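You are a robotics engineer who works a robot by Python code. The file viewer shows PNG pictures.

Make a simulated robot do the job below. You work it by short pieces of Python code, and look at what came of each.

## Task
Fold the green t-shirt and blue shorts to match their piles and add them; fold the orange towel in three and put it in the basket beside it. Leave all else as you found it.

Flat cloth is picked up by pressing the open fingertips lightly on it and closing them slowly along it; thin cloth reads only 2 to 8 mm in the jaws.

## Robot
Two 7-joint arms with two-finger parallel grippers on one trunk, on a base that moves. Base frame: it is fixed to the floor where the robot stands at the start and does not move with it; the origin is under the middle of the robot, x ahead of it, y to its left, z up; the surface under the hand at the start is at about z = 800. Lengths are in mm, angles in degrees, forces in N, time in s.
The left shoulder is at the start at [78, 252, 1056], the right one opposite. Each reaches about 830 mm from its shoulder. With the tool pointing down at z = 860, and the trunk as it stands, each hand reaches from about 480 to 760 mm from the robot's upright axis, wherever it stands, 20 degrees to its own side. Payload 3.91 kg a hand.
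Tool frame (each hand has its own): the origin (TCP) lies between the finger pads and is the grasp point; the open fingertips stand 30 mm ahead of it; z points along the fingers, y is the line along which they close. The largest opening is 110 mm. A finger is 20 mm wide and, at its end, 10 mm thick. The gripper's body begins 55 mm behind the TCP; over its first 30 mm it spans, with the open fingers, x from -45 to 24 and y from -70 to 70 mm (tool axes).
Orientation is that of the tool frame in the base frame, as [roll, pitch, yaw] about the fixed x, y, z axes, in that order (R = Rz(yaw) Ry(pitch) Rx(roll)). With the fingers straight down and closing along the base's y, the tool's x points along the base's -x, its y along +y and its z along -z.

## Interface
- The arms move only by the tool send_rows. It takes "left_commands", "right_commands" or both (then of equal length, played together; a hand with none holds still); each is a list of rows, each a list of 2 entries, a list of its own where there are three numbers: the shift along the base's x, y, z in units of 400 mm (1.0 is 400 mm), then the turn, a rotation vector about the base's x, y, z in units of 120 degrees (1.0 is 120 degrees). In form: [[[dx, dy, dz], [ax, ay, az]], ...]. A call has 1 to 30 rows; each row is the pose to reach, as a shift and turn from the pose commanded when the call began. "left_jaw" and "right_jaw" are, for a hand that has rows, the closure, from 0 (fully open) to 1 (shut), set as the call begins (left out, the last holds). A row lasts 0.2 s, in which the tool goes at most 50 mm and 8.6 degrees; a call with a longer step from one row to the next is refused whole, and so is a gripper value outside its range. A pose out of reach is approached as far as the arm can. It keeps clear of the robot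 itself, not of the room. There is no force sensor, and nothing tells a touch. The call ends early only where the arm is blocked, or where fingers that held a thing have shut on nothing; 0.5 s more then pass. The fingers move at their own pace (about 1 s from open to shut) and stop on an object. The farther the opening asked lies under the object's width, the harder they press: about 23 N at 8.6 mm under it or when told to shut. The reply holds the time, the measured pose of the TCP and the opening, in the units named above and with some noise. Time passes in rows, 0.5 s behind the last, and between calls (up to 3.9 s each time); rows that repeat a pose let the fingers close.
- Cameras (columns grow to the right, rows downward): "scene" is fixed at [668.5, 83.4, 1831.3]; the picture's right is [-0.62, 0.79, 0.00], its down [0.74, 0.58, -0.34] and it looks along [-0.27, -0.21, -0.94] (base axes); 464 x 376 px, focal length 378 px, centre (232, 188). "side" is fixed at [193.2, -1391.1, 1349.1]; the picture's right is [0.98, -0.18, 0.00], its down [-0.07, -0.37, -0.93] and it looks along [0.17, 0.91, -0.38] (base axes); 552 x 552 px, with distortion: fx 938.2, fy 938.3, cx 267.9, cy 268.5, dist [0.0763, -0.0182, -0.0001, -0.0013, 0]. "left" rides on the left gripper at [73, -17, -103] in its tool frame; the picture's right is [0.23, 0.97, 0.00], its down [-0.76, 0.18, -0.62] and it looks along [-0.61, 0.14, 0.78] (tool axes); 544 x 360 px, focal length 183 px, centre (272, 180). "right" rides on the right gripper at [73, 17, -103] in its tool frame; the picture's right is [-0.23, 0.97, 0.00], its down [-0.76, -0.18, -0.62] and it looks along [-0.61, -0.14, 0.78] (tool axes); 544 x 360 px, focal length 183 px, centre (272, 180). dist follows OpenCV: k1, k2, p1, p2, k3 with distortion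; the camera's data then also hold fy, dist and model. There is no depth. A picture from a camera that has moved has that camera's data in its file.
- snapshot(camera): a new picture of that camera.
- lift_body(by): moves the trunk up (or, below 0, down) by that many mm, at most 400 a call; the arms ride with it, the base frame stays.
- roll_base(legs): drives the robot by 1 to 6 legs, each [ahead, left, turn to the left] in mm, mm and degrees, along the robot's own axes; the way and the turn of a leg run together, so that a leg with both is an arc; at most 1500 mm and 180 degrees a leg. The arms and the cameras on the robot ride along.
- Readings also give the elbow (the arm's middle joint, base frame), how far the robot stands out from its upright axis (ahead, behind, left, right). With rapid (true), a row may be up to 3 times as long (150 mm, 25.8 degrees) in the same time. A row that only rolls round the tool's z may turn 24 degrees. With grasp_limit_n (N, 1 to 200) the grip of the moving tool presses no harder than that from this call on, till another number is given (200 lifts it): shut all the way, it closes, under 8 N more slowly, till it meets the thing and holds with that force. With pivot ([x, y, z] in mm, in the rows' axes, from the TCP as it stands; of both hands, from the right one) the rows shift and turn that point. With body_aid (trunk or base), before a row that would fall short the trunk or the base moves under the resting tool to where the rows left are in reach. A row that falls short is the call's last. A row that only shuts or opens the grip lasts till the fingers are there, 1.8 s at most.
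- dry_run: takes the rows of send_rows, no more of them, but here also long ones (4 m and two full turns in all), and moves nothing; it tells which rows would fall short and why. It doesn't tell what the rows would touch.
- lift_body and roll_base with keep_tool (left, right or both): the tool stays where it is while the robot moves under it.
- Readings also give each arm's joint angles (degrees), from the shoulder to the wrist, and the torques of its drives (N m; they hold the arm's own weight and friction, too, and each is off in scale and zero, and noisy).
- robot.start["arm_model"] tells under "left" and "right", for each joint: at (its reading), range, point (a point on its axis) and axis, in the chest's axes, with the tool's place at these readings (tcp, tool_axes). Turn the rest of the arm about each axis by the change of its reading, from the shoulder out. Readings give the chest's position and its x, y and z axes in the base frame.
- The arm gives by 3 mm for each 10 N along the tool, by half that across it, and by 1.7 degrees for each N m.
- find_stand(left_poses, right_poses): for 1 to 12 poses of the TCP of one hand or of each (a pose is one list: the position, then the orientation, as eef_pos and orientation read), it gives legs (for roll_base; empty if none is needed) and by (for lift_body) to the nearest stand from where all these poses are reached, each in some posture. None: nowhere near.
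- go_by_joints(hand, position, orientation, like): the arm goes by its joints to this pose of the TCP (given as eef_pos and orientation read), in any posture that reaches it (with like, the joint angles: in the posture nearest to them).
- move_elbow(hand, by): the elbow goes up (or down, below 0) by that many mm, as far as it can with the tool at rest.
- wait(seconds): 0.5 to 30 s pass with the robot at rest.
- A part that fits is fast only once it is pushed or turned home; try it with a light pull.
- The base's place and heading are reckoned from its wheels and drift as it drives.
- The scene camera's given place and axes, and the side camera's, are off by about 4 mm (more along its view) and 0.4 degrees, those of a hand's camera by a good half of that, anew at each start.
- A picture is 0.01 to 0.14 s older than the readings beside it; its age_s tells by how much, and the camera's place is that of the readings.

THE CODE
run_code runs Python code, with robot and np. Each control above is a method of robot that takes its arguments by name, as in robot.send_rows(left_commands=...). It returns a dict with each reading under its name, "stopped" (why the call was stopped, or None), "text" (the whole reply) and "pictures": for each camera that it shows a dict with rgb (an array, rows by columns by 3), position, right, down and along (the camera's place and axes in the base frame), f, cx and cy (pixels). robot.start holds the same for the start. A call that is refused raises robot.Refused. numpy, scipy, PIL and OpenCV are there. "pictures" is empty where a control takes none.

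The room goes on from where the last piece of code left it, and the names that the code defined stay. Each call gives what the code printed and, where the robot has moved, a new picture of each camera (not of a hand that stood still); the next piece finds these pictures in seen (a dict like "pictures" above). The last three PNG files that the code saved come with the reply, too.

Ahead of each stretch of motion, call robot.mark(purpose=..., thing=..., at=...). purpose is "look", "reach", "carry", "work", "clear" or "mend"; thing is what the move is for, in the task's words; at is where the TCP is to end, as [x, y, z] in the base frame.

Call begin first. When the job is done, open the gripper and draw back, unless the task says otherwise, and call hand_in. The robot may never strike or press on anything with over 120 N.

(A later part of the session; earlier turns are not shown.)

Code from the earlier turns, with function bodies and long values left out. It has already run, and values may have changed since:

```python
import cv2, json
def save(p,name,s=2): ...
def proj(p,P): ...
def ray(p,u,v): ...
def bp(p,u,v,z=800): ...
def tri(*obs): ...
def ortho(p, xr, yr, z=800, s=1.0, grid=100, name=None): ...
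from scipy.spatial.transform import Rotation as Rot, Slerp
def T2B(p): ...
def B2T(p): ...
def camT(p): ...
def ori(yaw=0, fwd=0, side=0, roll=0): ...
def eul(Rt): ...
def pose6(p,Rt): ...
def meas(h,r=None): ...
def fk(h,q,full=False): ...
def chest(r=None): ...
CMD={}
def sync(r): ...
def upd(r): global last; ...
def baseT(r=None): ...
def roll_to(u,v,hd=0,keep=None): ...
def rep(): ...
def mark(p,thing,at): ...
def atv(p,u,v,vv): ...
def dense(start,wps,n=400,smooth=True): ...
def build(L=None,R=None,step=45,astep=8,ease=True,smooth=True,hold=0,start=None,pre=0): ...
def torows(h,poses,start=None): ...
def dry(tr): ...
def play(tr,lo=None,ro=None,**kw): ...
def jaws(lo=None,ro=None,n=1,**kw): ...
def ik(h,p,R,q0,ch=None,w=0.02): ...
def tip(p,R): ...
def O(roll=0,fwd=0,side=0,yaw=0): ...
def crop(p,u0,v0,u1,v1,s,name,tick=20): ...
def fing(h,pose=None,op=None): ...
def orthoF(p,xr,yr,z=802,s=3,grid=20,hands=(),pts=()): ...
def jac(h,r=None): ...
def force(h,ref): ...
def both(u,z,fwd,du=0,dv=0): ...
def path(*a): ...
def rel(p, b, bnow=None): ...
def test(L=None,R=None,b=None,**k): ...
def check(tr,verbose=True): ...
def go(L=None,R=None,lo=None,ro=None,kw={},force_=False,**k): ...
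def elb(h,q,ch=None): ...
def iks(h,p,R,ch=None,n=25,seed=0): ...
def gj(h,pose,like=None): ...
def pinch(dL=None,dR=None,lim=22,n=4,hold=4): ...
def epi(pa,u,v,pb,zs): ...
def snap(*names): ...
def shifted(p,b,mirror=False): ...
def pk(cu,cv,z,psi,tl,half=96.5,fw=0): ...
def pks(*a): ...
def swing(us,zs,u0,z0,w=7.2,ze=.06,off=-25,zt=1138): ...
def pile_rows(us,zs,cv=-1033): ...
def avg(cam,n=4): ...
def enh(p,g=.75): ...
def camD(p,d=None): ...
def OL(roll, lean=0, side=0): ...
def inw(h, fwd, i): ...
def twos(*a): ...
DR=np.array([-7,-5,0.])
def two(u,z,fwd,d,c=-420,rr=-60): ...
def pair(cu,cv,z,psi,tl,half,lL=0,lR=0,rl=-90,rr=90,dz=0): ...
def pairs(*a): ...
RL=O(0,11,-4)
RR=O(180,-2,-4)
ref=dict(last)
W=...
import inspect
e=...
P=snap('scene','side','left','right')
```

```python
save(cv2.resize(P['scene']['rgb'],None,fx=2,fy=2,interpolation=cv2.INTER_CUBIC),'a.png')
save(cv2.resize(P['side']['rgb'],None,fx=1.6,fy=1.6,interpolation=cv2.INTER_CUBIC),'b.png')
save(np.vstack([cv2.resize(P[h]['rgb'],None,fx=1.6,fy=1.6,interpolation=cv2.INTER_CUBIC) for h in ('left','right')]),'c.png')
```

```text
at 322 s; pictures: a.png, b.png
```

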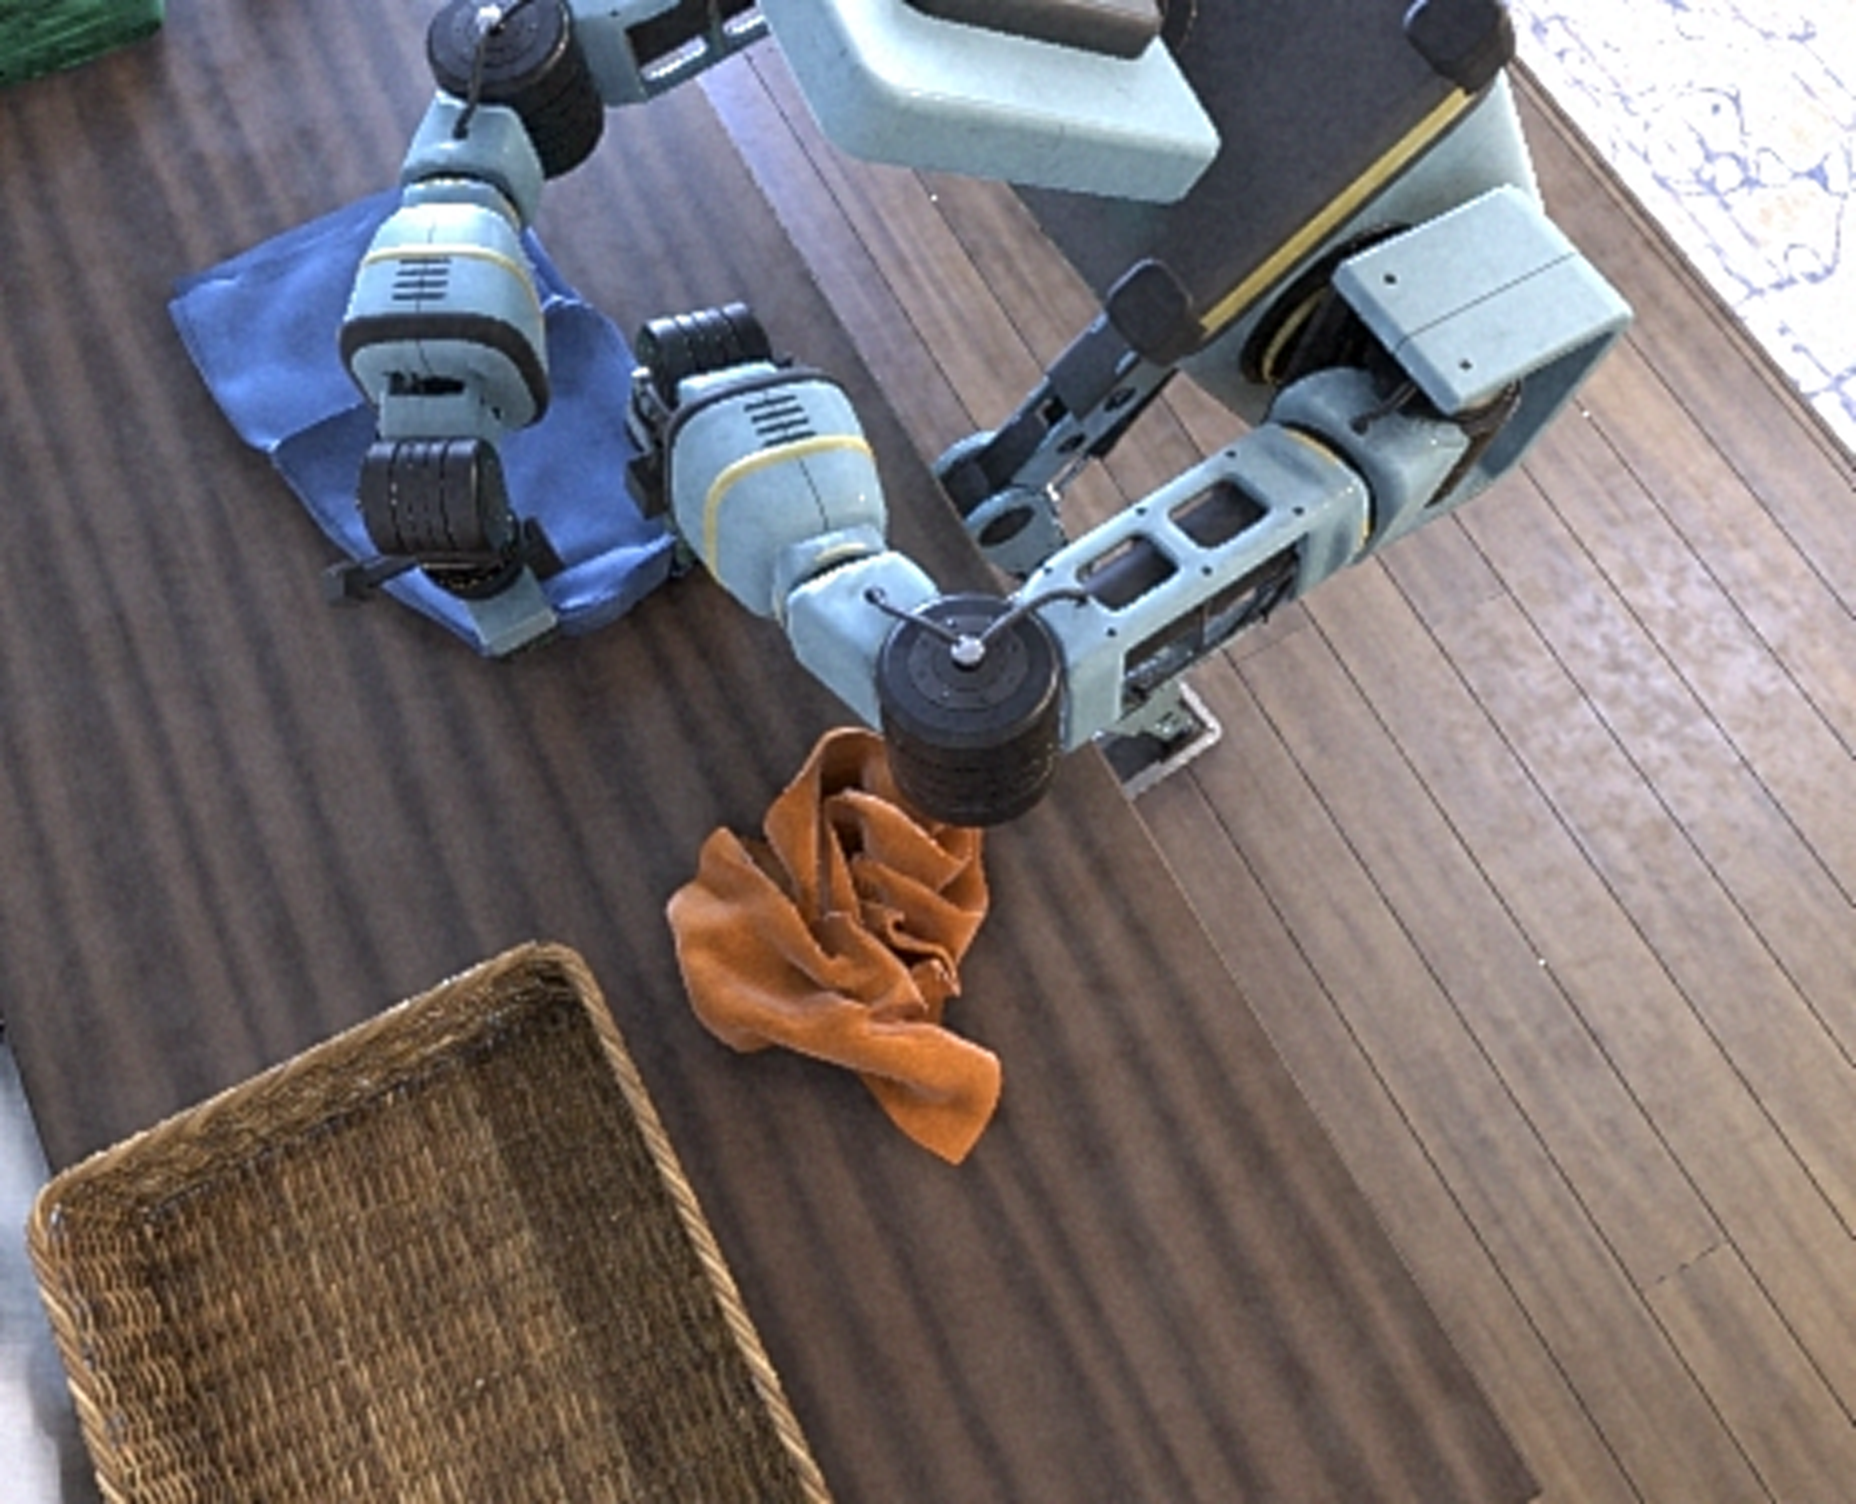

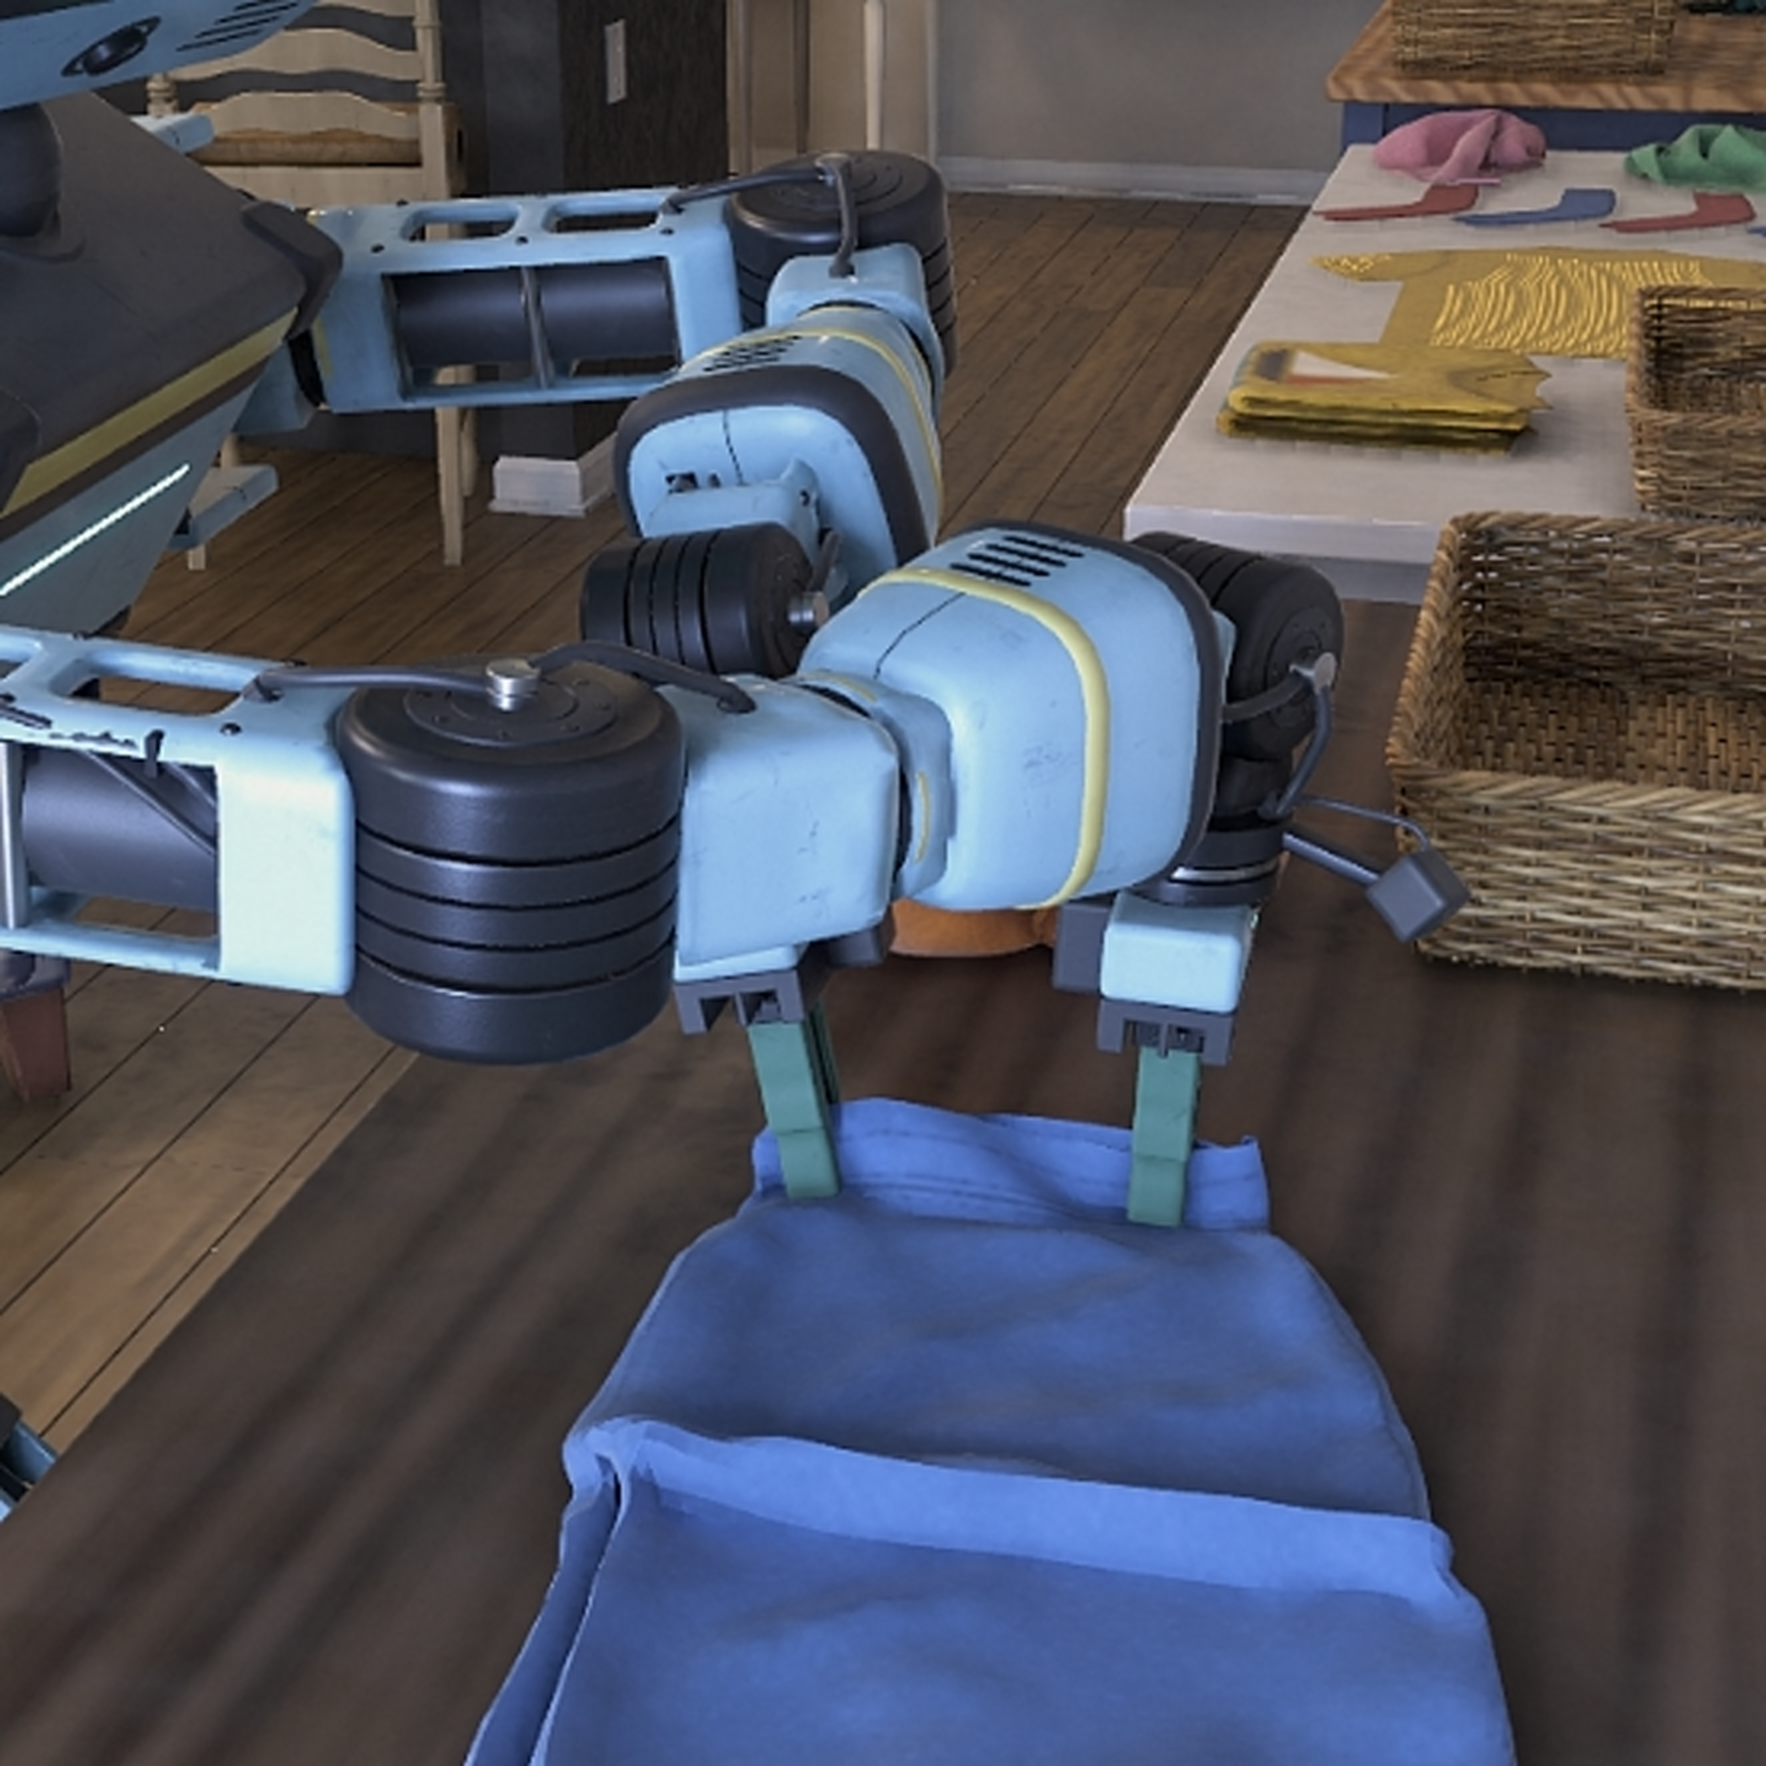

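```python
cands={
'A':[(567,-222,860,90,-2,67,11,3),(585,-225,950,70,5,67.5,12,8),(630,-215,1060,35,20,68,13,12),(660,-205,1180,10,40,68,13,13),(670,-200,1295,1,55,68,13,13)],
'B':[(567,-222,860,90,-2,67,11,3),(600,-225,950,75,5,67.5,14,10),(660,-215,1060,45,20,68,16,16),(690,-205,1180,15,40,68,16,16),(690,-200,1295,1,55,68,16,16)],
'C':[(567,-222,860,88,-2,67,11,3),(585,-225,940,60,8,67.5,14,10),(620,-215,1040,25,25,68,16,16),(640,-205,1170,5,45,68,16,16),(640,-200,1295,1,60,68,16,16)],
}
for k,c in cands.items():
    L,R=pairs(*c); print(k); test(L,R)
```

```text
A
None every row is in reach
B
None every row is in reach
C
None every row is in reach
at 322 s; pictures: scene, side
```

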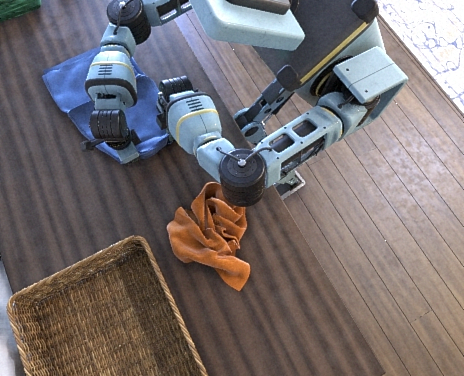

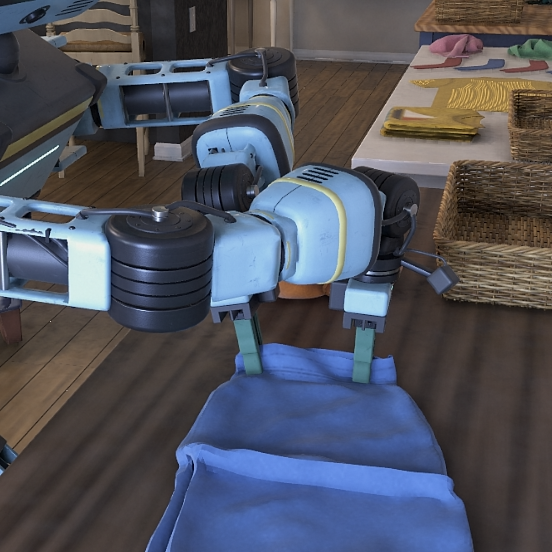

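```python
c=[(567,-222,860,89,-2,67,11,3),(590,-228,950,70,5,66.5,11,6),(635,-220,1060,35,20,66.5,11,7),(660,-208,1180,10,40,66.5,11,7),(665,-200,1295,1,55,66.5,11,7)]
L,R=pairs(*c); test(L,R)
c2=[(567,-222,860,89,-2,67,11,3),(590,-228,950,70,5,66.5,11,6),(635,-220,1060,35,20,66.5,11,7),(650,-208,1180,10,35,66.5,11,7),(650,-200,1295,1,45,66.5,11,7)]
L,R=pairs(*c2); test(L,R)
print(np.linalg.norm((CMD['left'][0]+30*CMD['left'][1][:,2])-(CMD['right'][0]+30*CMD['right'][1][:,2])))
```

```text
None every row is in reach
None every row is in reach
133.10850669509614
at 322 s; pictures: scene, side
```

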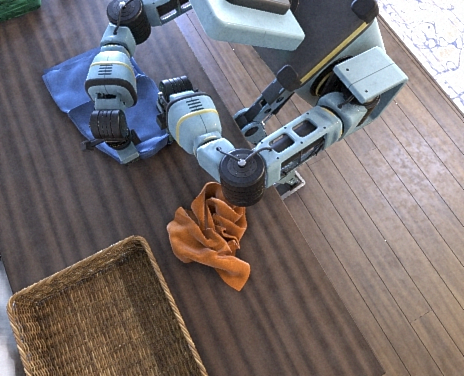

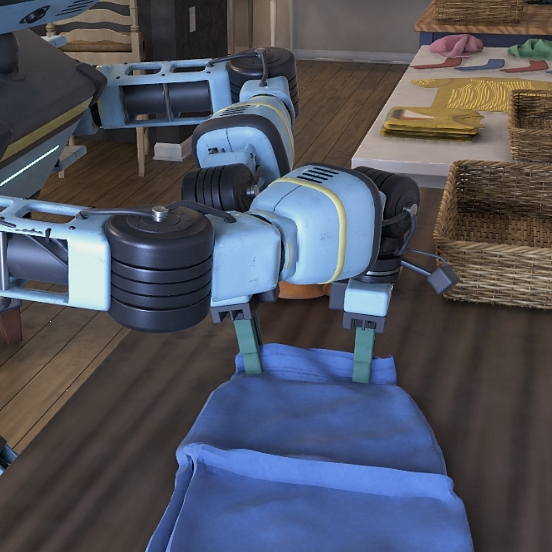

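```python
L,R=pairs(*c2)
mark('carry','blue shorts',(650,-200,1315))
r=go(L,R,step=38,astep=6,kw=dict(grasp_limit_n=200),hold=2)
rep()
P=snap('scene','side','left','right')
save(P['side'],'a.png',2); save(np.vstack([P['left']['rgb'],P['right']['rgb']]),'b.png',2); save(P['scene'],'c.png',2)
```

```text
left at [ 628.3 -128.6 1315.9] err [ 0.4 -0.5  0.1] ang 0.2 open 6.5
right at [ 630.6 -270.1 1315.6] err [ 0.4  0.4 -0.5] ang 0.2 open 7.0
left [ 628.3 -128.6 1315.9] z [ 0.7 -0.2 -0.7] y [0.7 0.  0.7] open 6.5 q [159, 15, -72, 69, 83, -93, -38] elb [ 379.  119. 1259.]
right [ 630.6 -270.1 1315.6] z [ 0.7  0.1 -0.7] y [-0.7 -0.  -0.7] open 7.0 q [159, 17, -73, 71, 82, -96, -38] elb [ 390. -515. 1260.]
t 326.6 base [  50.3 -201.     1.3] chest [ 110. -199. 1068.] out [610.0, 310.0, 390.0, 400.0] trunk [-319.0, 195.0]
at 328 s; pictures: scene, right, left, side, a.png, b.png, c.png
```

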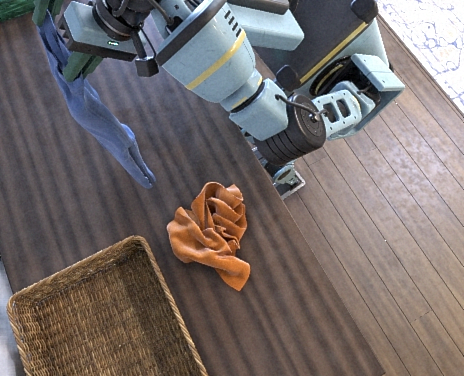

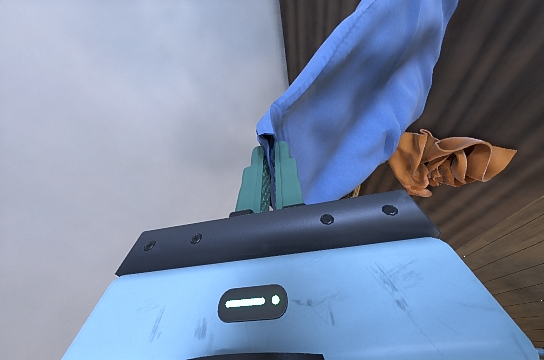

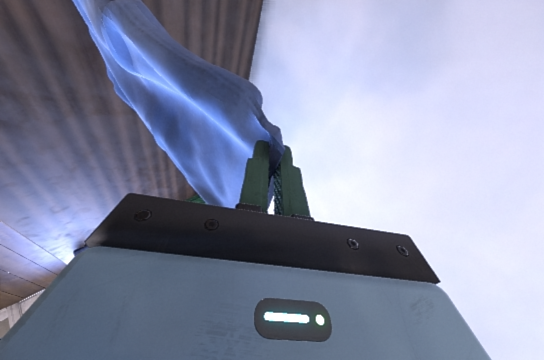

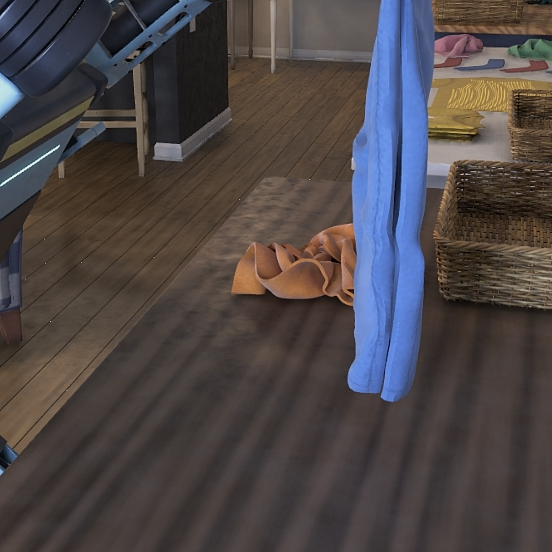

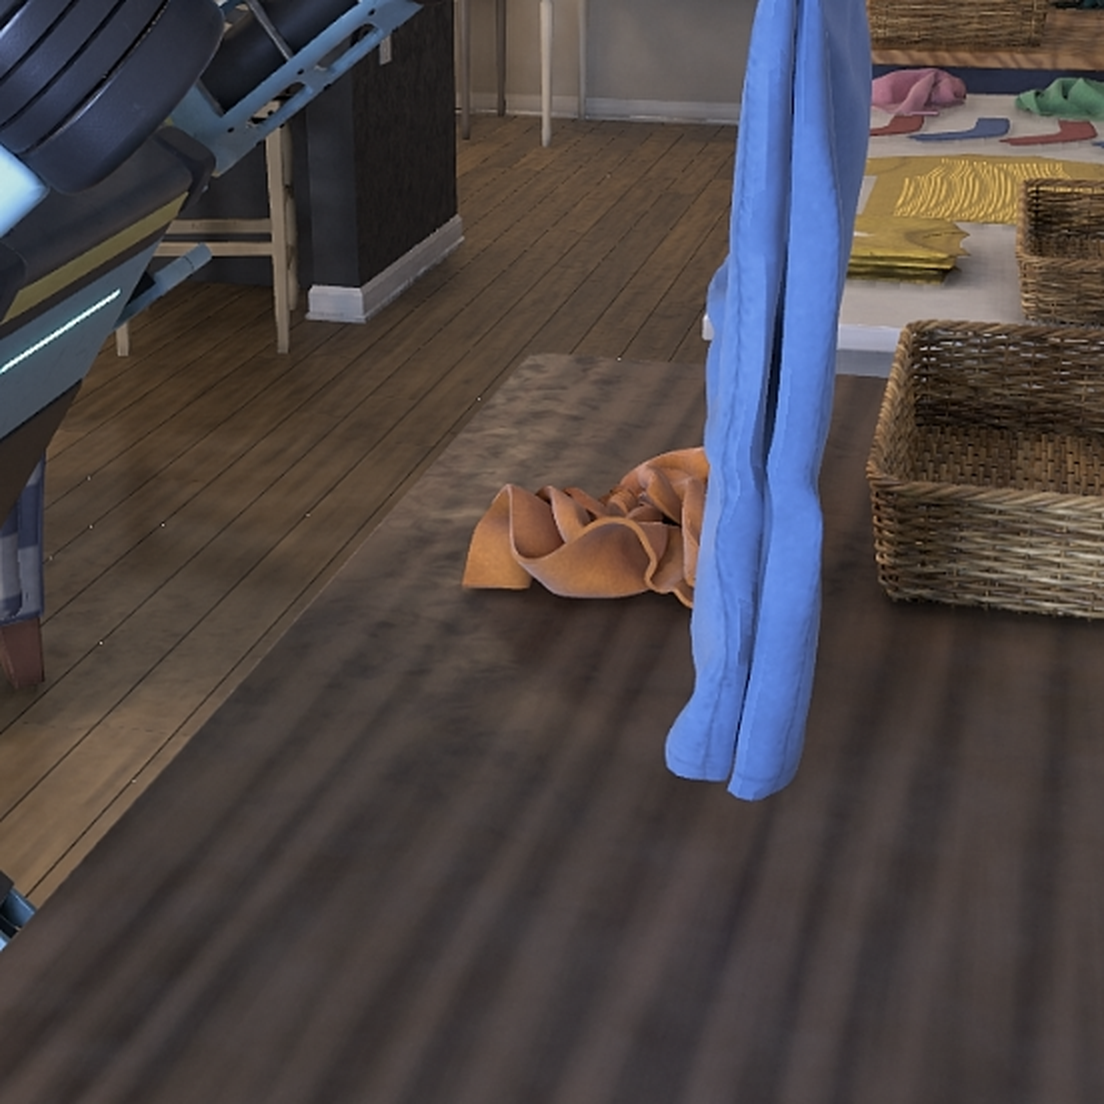

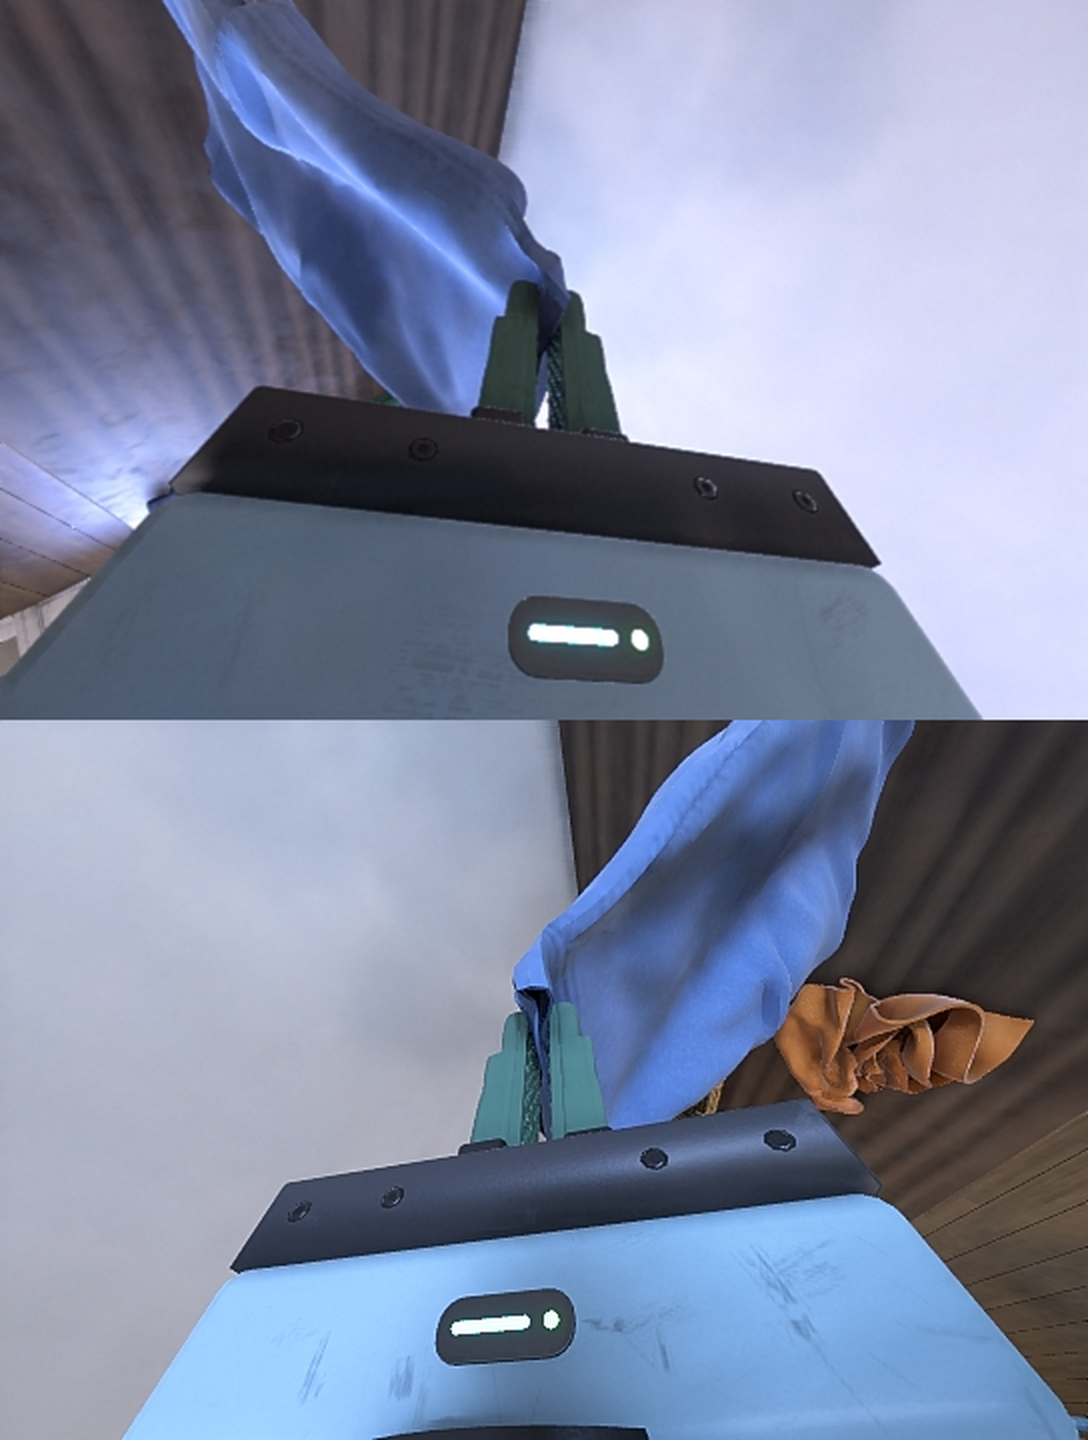

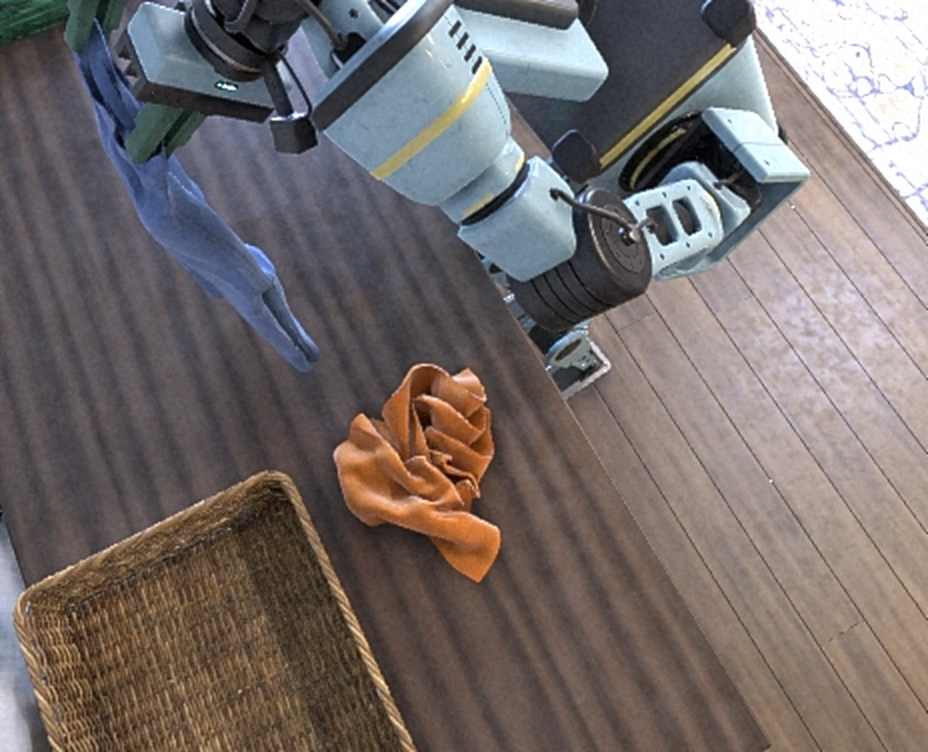

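```python
cs=camT(P['side']); cc=camT(P['scene'])
for v in (-360,-390,-420): print(v, atv(cs,375,399,v), atv(cs,350,389,v))
for z in (870,885,900): print(z, bp(cc,155,184,z))
def laypath(cv,psi=-3):
    return [(540,cv,1262,psi,38,66.5,11,7),(500,cv,1215,psi,30,66.5,11,7),(420,cv,1135,psi,10,66.5,11,7),(355,cv,1062,psi,-8,66.5,11,7),(400,cv,1000,psi,-15,66.5,11,7),(490,cv,915,psi,-20,66.5,11,7),(560,cv,848,psi,-25,66.5,11,7)]
for ub in (-50,-100,-150):
    L,R=pairs(*laypath(-1000)); test(L,R,b=(ub,-1000,0))
```

```text
-360 [ 658.5 -360.   870.8] [ 633.  -360.   878.6]
-390 [ 662.1 -390.   888.3] [ 637.5 -390.   895.8]
-420 [ 665.7 -420.   905.7] [ 642.  -420.   912.9]
870 [594.9 -57.8 870. ]
885 [594.5 -51.4 885. ]
900 [594.2 -44.9 900. ]
(-50, -1000, 0) left hand would fall short: row 16 (row 16: the arm is stretched; short by 7.0 mm and 0.0 degrees; the last pose is in reach with the trunk moved by -50.0 mm; with body_aid the robot looks for a place from which the rows are in reach)
(-100, -1000, 0) left hand would fall short: row 14, 15, 16 (row 14: the arm is stretched; short by 12.0 mm and 1.0 degrees; no clear posture reaches the last pose from here; it does with the base 100.0 mm ahead and 0.0 to the left and the trunk moved by -150.0; with body_aid the robot looks for a place from which the rows are in reach)
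right hand would fall short: row 15, 16 (row 15: the arm is stretched; short by 36.0 mm and 2.0 degrees; no clear posture reaches the last pose from here; it does with the base 100.0 mm ahead and 0.0 to the left; it does with the tool turned by [-15.0, -26.0, -3.0] degrees abou
(-150, -1000, 0) left hand would fall short: row 14, 15, 16, 17 (row 14: the arm is stretched; short by 29.0 mm and 1.0 degrees; no clear posture reaches the last pose from here; it does with the base 200.0 mm ahead and 0.0 to the left; with body_aid the robot looks for a place from which the rows are in reach)
right hand would fall short: row 14, 15, 16, 17 (row 14: the arm is stretched; short by 18.0 mm and 1.0 degrees; no clear posture reaches the last pose from here; it does with the base 200.0 mm ahead and 0.0 to the left; with body_aid the robot looks for a place from which the rows are in reach)
at 331 s; pictures: scene, side
```

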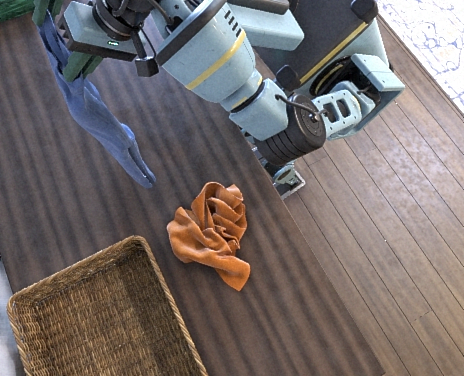

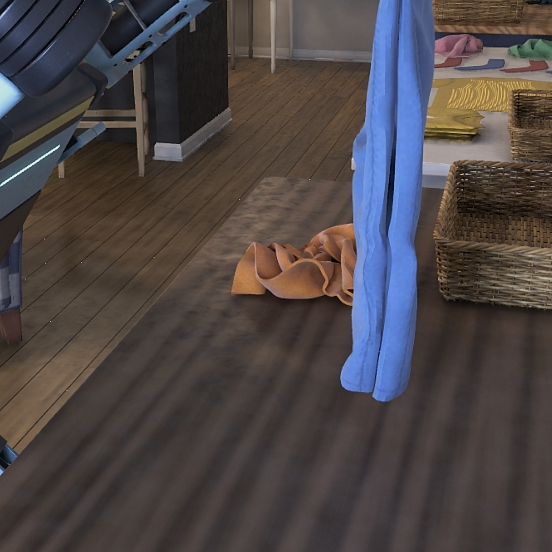

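```python
P=snap('scene','side','left','right')
cs=camT(P['side']); cc=camT(P['scene']); cl=camT(P['left']); cr=camT(P['right'])
print(cs['position'],cc['position'])
crop(P['scene'],30,0,180,200,6,'a.png')
crop(P['side'],320,0,460,420,3,'b.png')
save(np.vstack([enh(P['left'],0.8)['rgb'] if isinstance(enh(P['left'],0.8),dict) else enh(P['left'],0.8),P['right']['rgb']]),'c.png',2)
for ub in (-10,-30):
    L,R=pairs(*laypath(-1000)); test(L,R,b=(ub,-1000,0))
```

```text
[  756.8 -1183.1  1349.1] [ 572.5  355.1 1831.3]
(-10, -1000, 0) left hand would fall short: row 6, 7, 8, 9 (row 6: the arm would meet the robot's body; short by 37.0 mm and 7.0 degrees; another posture of the arm reaches the last pose; with body_aid the robot looks for a place from which the rows are in reach)
right hand would fall short: row 7 (row 7: the arm would meet the robot's body; short by 7.0 mm and 1.0 degrees; another posture of the arm reaches the last pose; with body_aid the robot looks for a place from which the rows are in reach)
(-30, -1000, 0) left hand would fall short: row 7 (row 7: the arm would meet the robot's body; short by 17.0 mm and 3.0 degrees; another posture of the arm reaches the last pose; with body_aid the robot looks for a place from which the rows are in reach)
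at 331 s; pictures: scene, side, a.png, b.png, c.png
```

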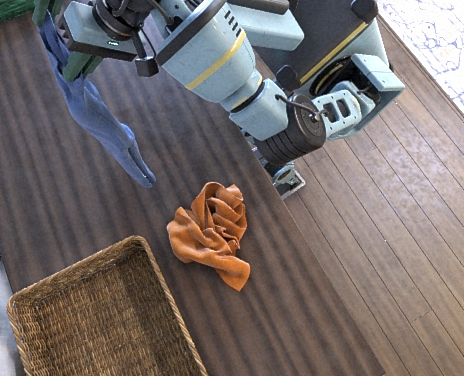

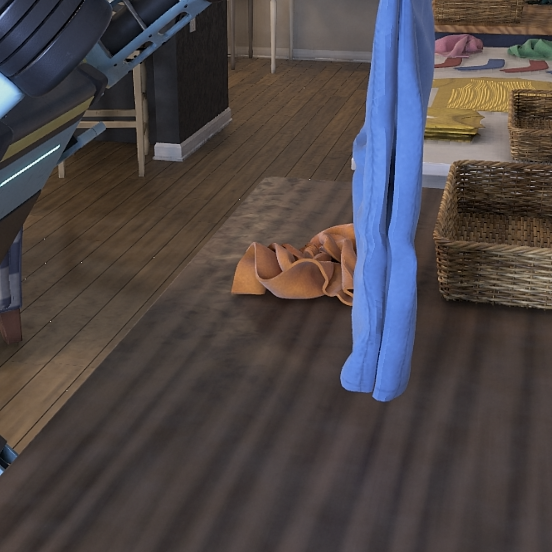

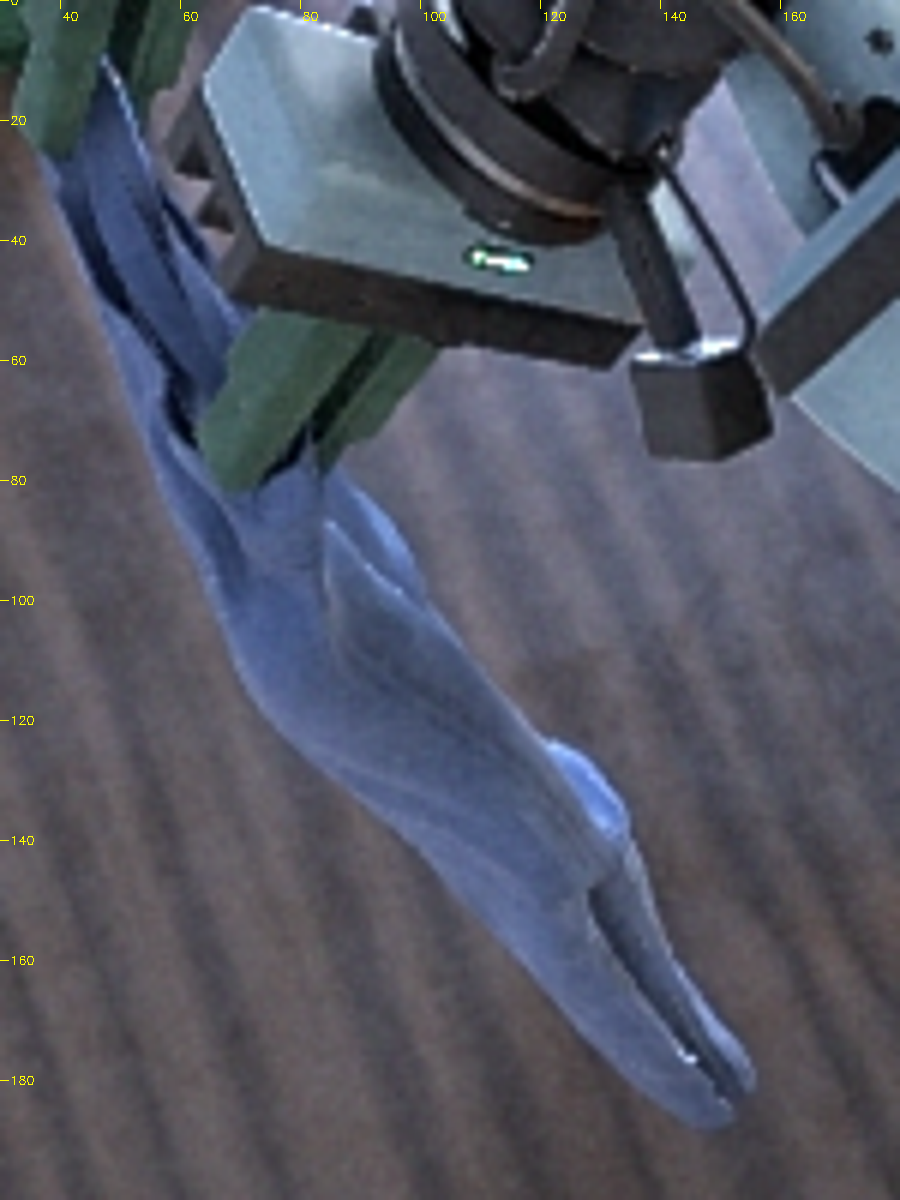

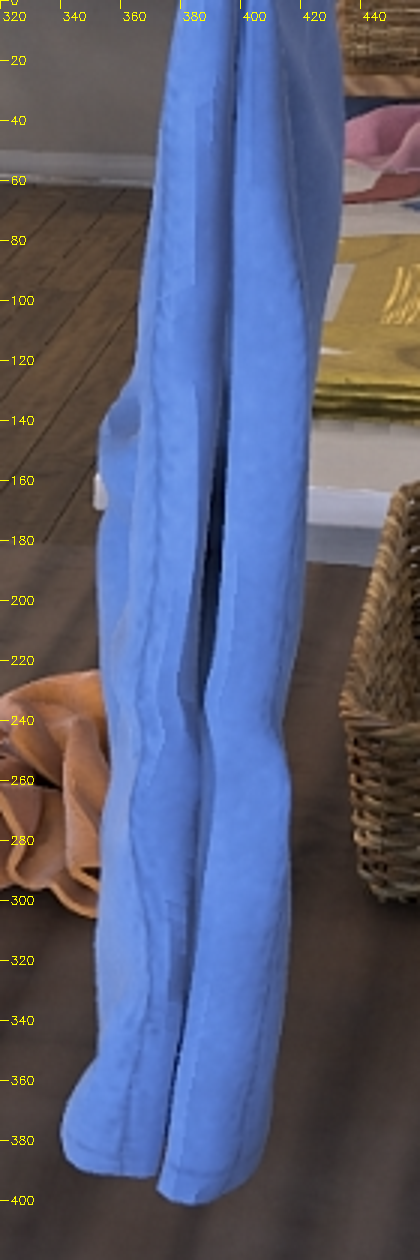

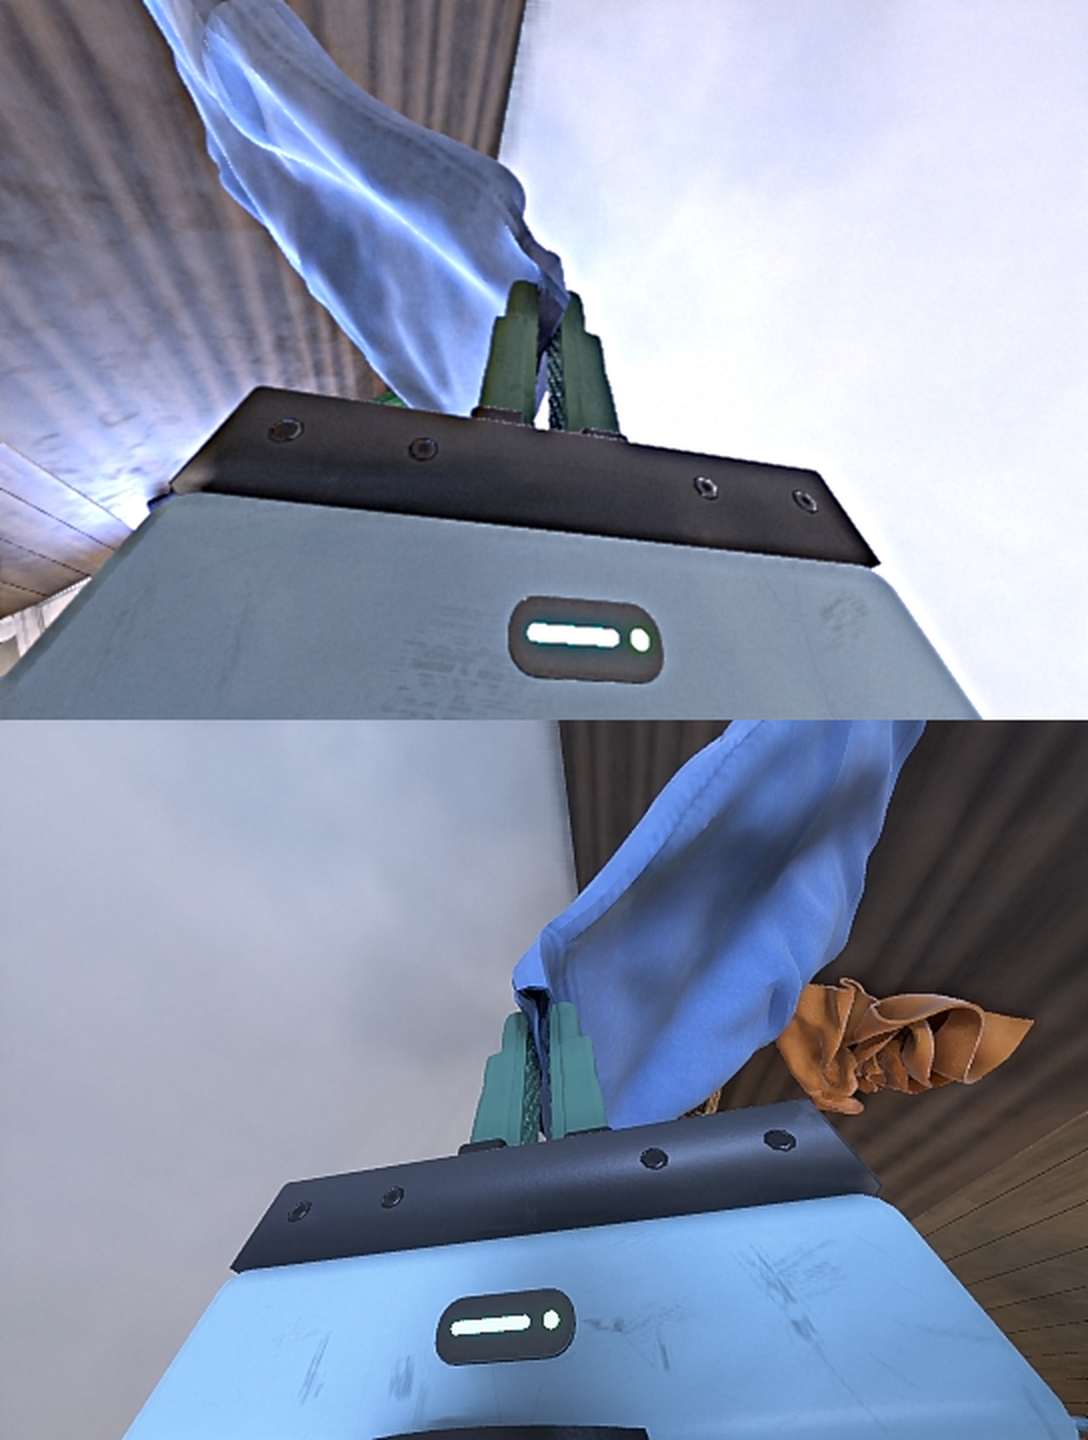

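```python
print('DR',DR)
print('crotch',tri((cc,128,128),(cs,355,140)))
print('crotch R',tri((cr,392,160),(cs,355,140)), tri((cr,392,160),(cc,128,128)))
for h in ('left','right'):
    p,R_=meas(h); t=p+30*R_[:,2]; print(h,t,proj(cc,t))
print('hem left: scene ray'); 
for z in (860,880,900,920): print(bp(cc,152,184,z))
# waistband left end by scene
for z in (1310,1325): print('wb end',bp(cc,84,87,z))
```

```text
DR [-7. -5.  0.]
crotch (array([ 591.5, -122.9, 1072.8]), [0.5890764646751362, 0.5890764646753147])
crotch R (array([ 597.5, -106.8, 1072. ]), [8.431627405716293, 8.43162740571619]) (array([ 596.8, -114.9, 1087.1]), [6.245559757860265, 6.245559757860037])
left [ 649.3 -133.9 1295.1] [59.5 72.9]
right [ 651.5 -266.1 1294.5] [34.8 18.8]
hem left: scene ray
[602.4 -65.9 860. ]
[601.8 -57.2 880. ]
[601.2 -48.6 900. ]
[600.6 -39.9 920. ]
wb end [ 620.5  -75.9 1310. ]
wb end [ 619.1  -63.5 1325. ]
at 331 s; pictures: none, as the robot has not moved
```

```python
print(bp(cc,72,80,1295), bp(cc,43,24,1295))
print('crotch',bp(cc,128,147,1092))
im=crop(P['scene'],20,0,180,120,6,None)
for h in ('left','right'):
    for q in fing(h):
        pts=np.array([proj(cc,a) for a in q]); pts=((pts-[20,0]+0.5)*6).astype(np.int32)
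        cv2.polylines(im,[pts],True,(255,0,0),1)
    c_=camT(P[h])['position']; x=((proj(cc,c_)-[20,0]+.5)*6).astype(int); cv2.circle(im,tuple(int(a) for a in x),5,(255,0,0),1); print(h,c_)
save(im,'a.png',1)
```

```text
[ 635.1 -110.7 1295. ] [ 642.  -247.4 1295. ]
crotch [ 607.8  -67.8 1092. ]
left [ 552.5  -38.3 1365.4]
right [ 554.2 -356.5 1369.5]
at 331 s; pictures: a.png
```

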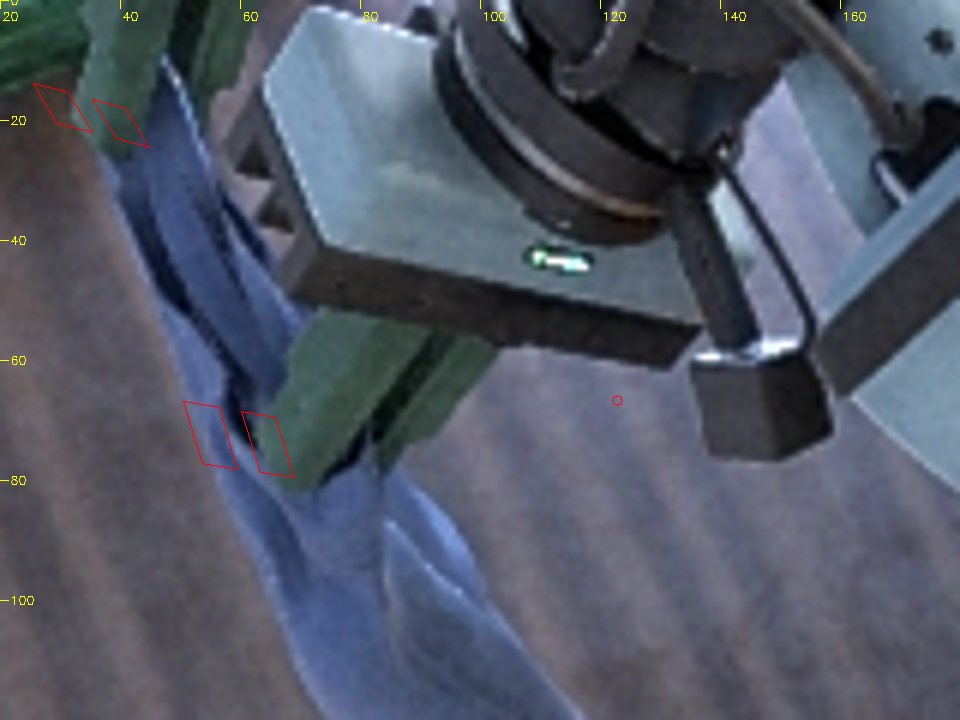

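```python
def leg(frm,to):
    th=np.radians(to[2]-frm[2]); d=np.array([to[0]-frm[0],to[1]-frm[1],0])
    d=Rot.from_euler('z',-(np.radians(frm[2])+th/2)).apply(d)/np.sinc(th/2/np.pi)
    return [float(d[0]),float(d[1]),float(np.degrees(th))]
lg=leg((38,-205,3.3),(-42,-995,-1.5)); print(lg)
mark('carry','blue shorts',(570,-1025,1315))
r=upd(robot.roll_base(legs=[lg])); sync(r); print(r['stopped'])
rep()
P=snap('scene','side','left','right')
save(np.vstack([P['left']['rgb'],P['right']['rgb']]),'b.png',2)
```

```text
[-92.42593727228834, -788.8766273779786, -4.8]
None
left [ 516.5 -976.6 1315.4] z [ 0.7 -0.2 -0.7] y [ 0.7 -0.1  0.7] open 6.5 q [159, 15, -72, 69, 83, -93, -38] elb [ 293. -705. 1258.]
right [  504.7 -1117.4  1315.2] z [ 0.7  0.1 -0.7] y [-0.7  0.1 -0.7] open 7.0 q [159, 17, -73, 71, 82, -96, -38] elb [  241. -1338.  1260.]
t 338.1 base [ -66.5 -988.4   -4.4] chest [  -6. -995. 1068.] out [610.0, 310.0, 390.0, 400.0] trunk [-320.0, 194.0]
at 339 s; pictures: scene, right, left, side, b.png
```

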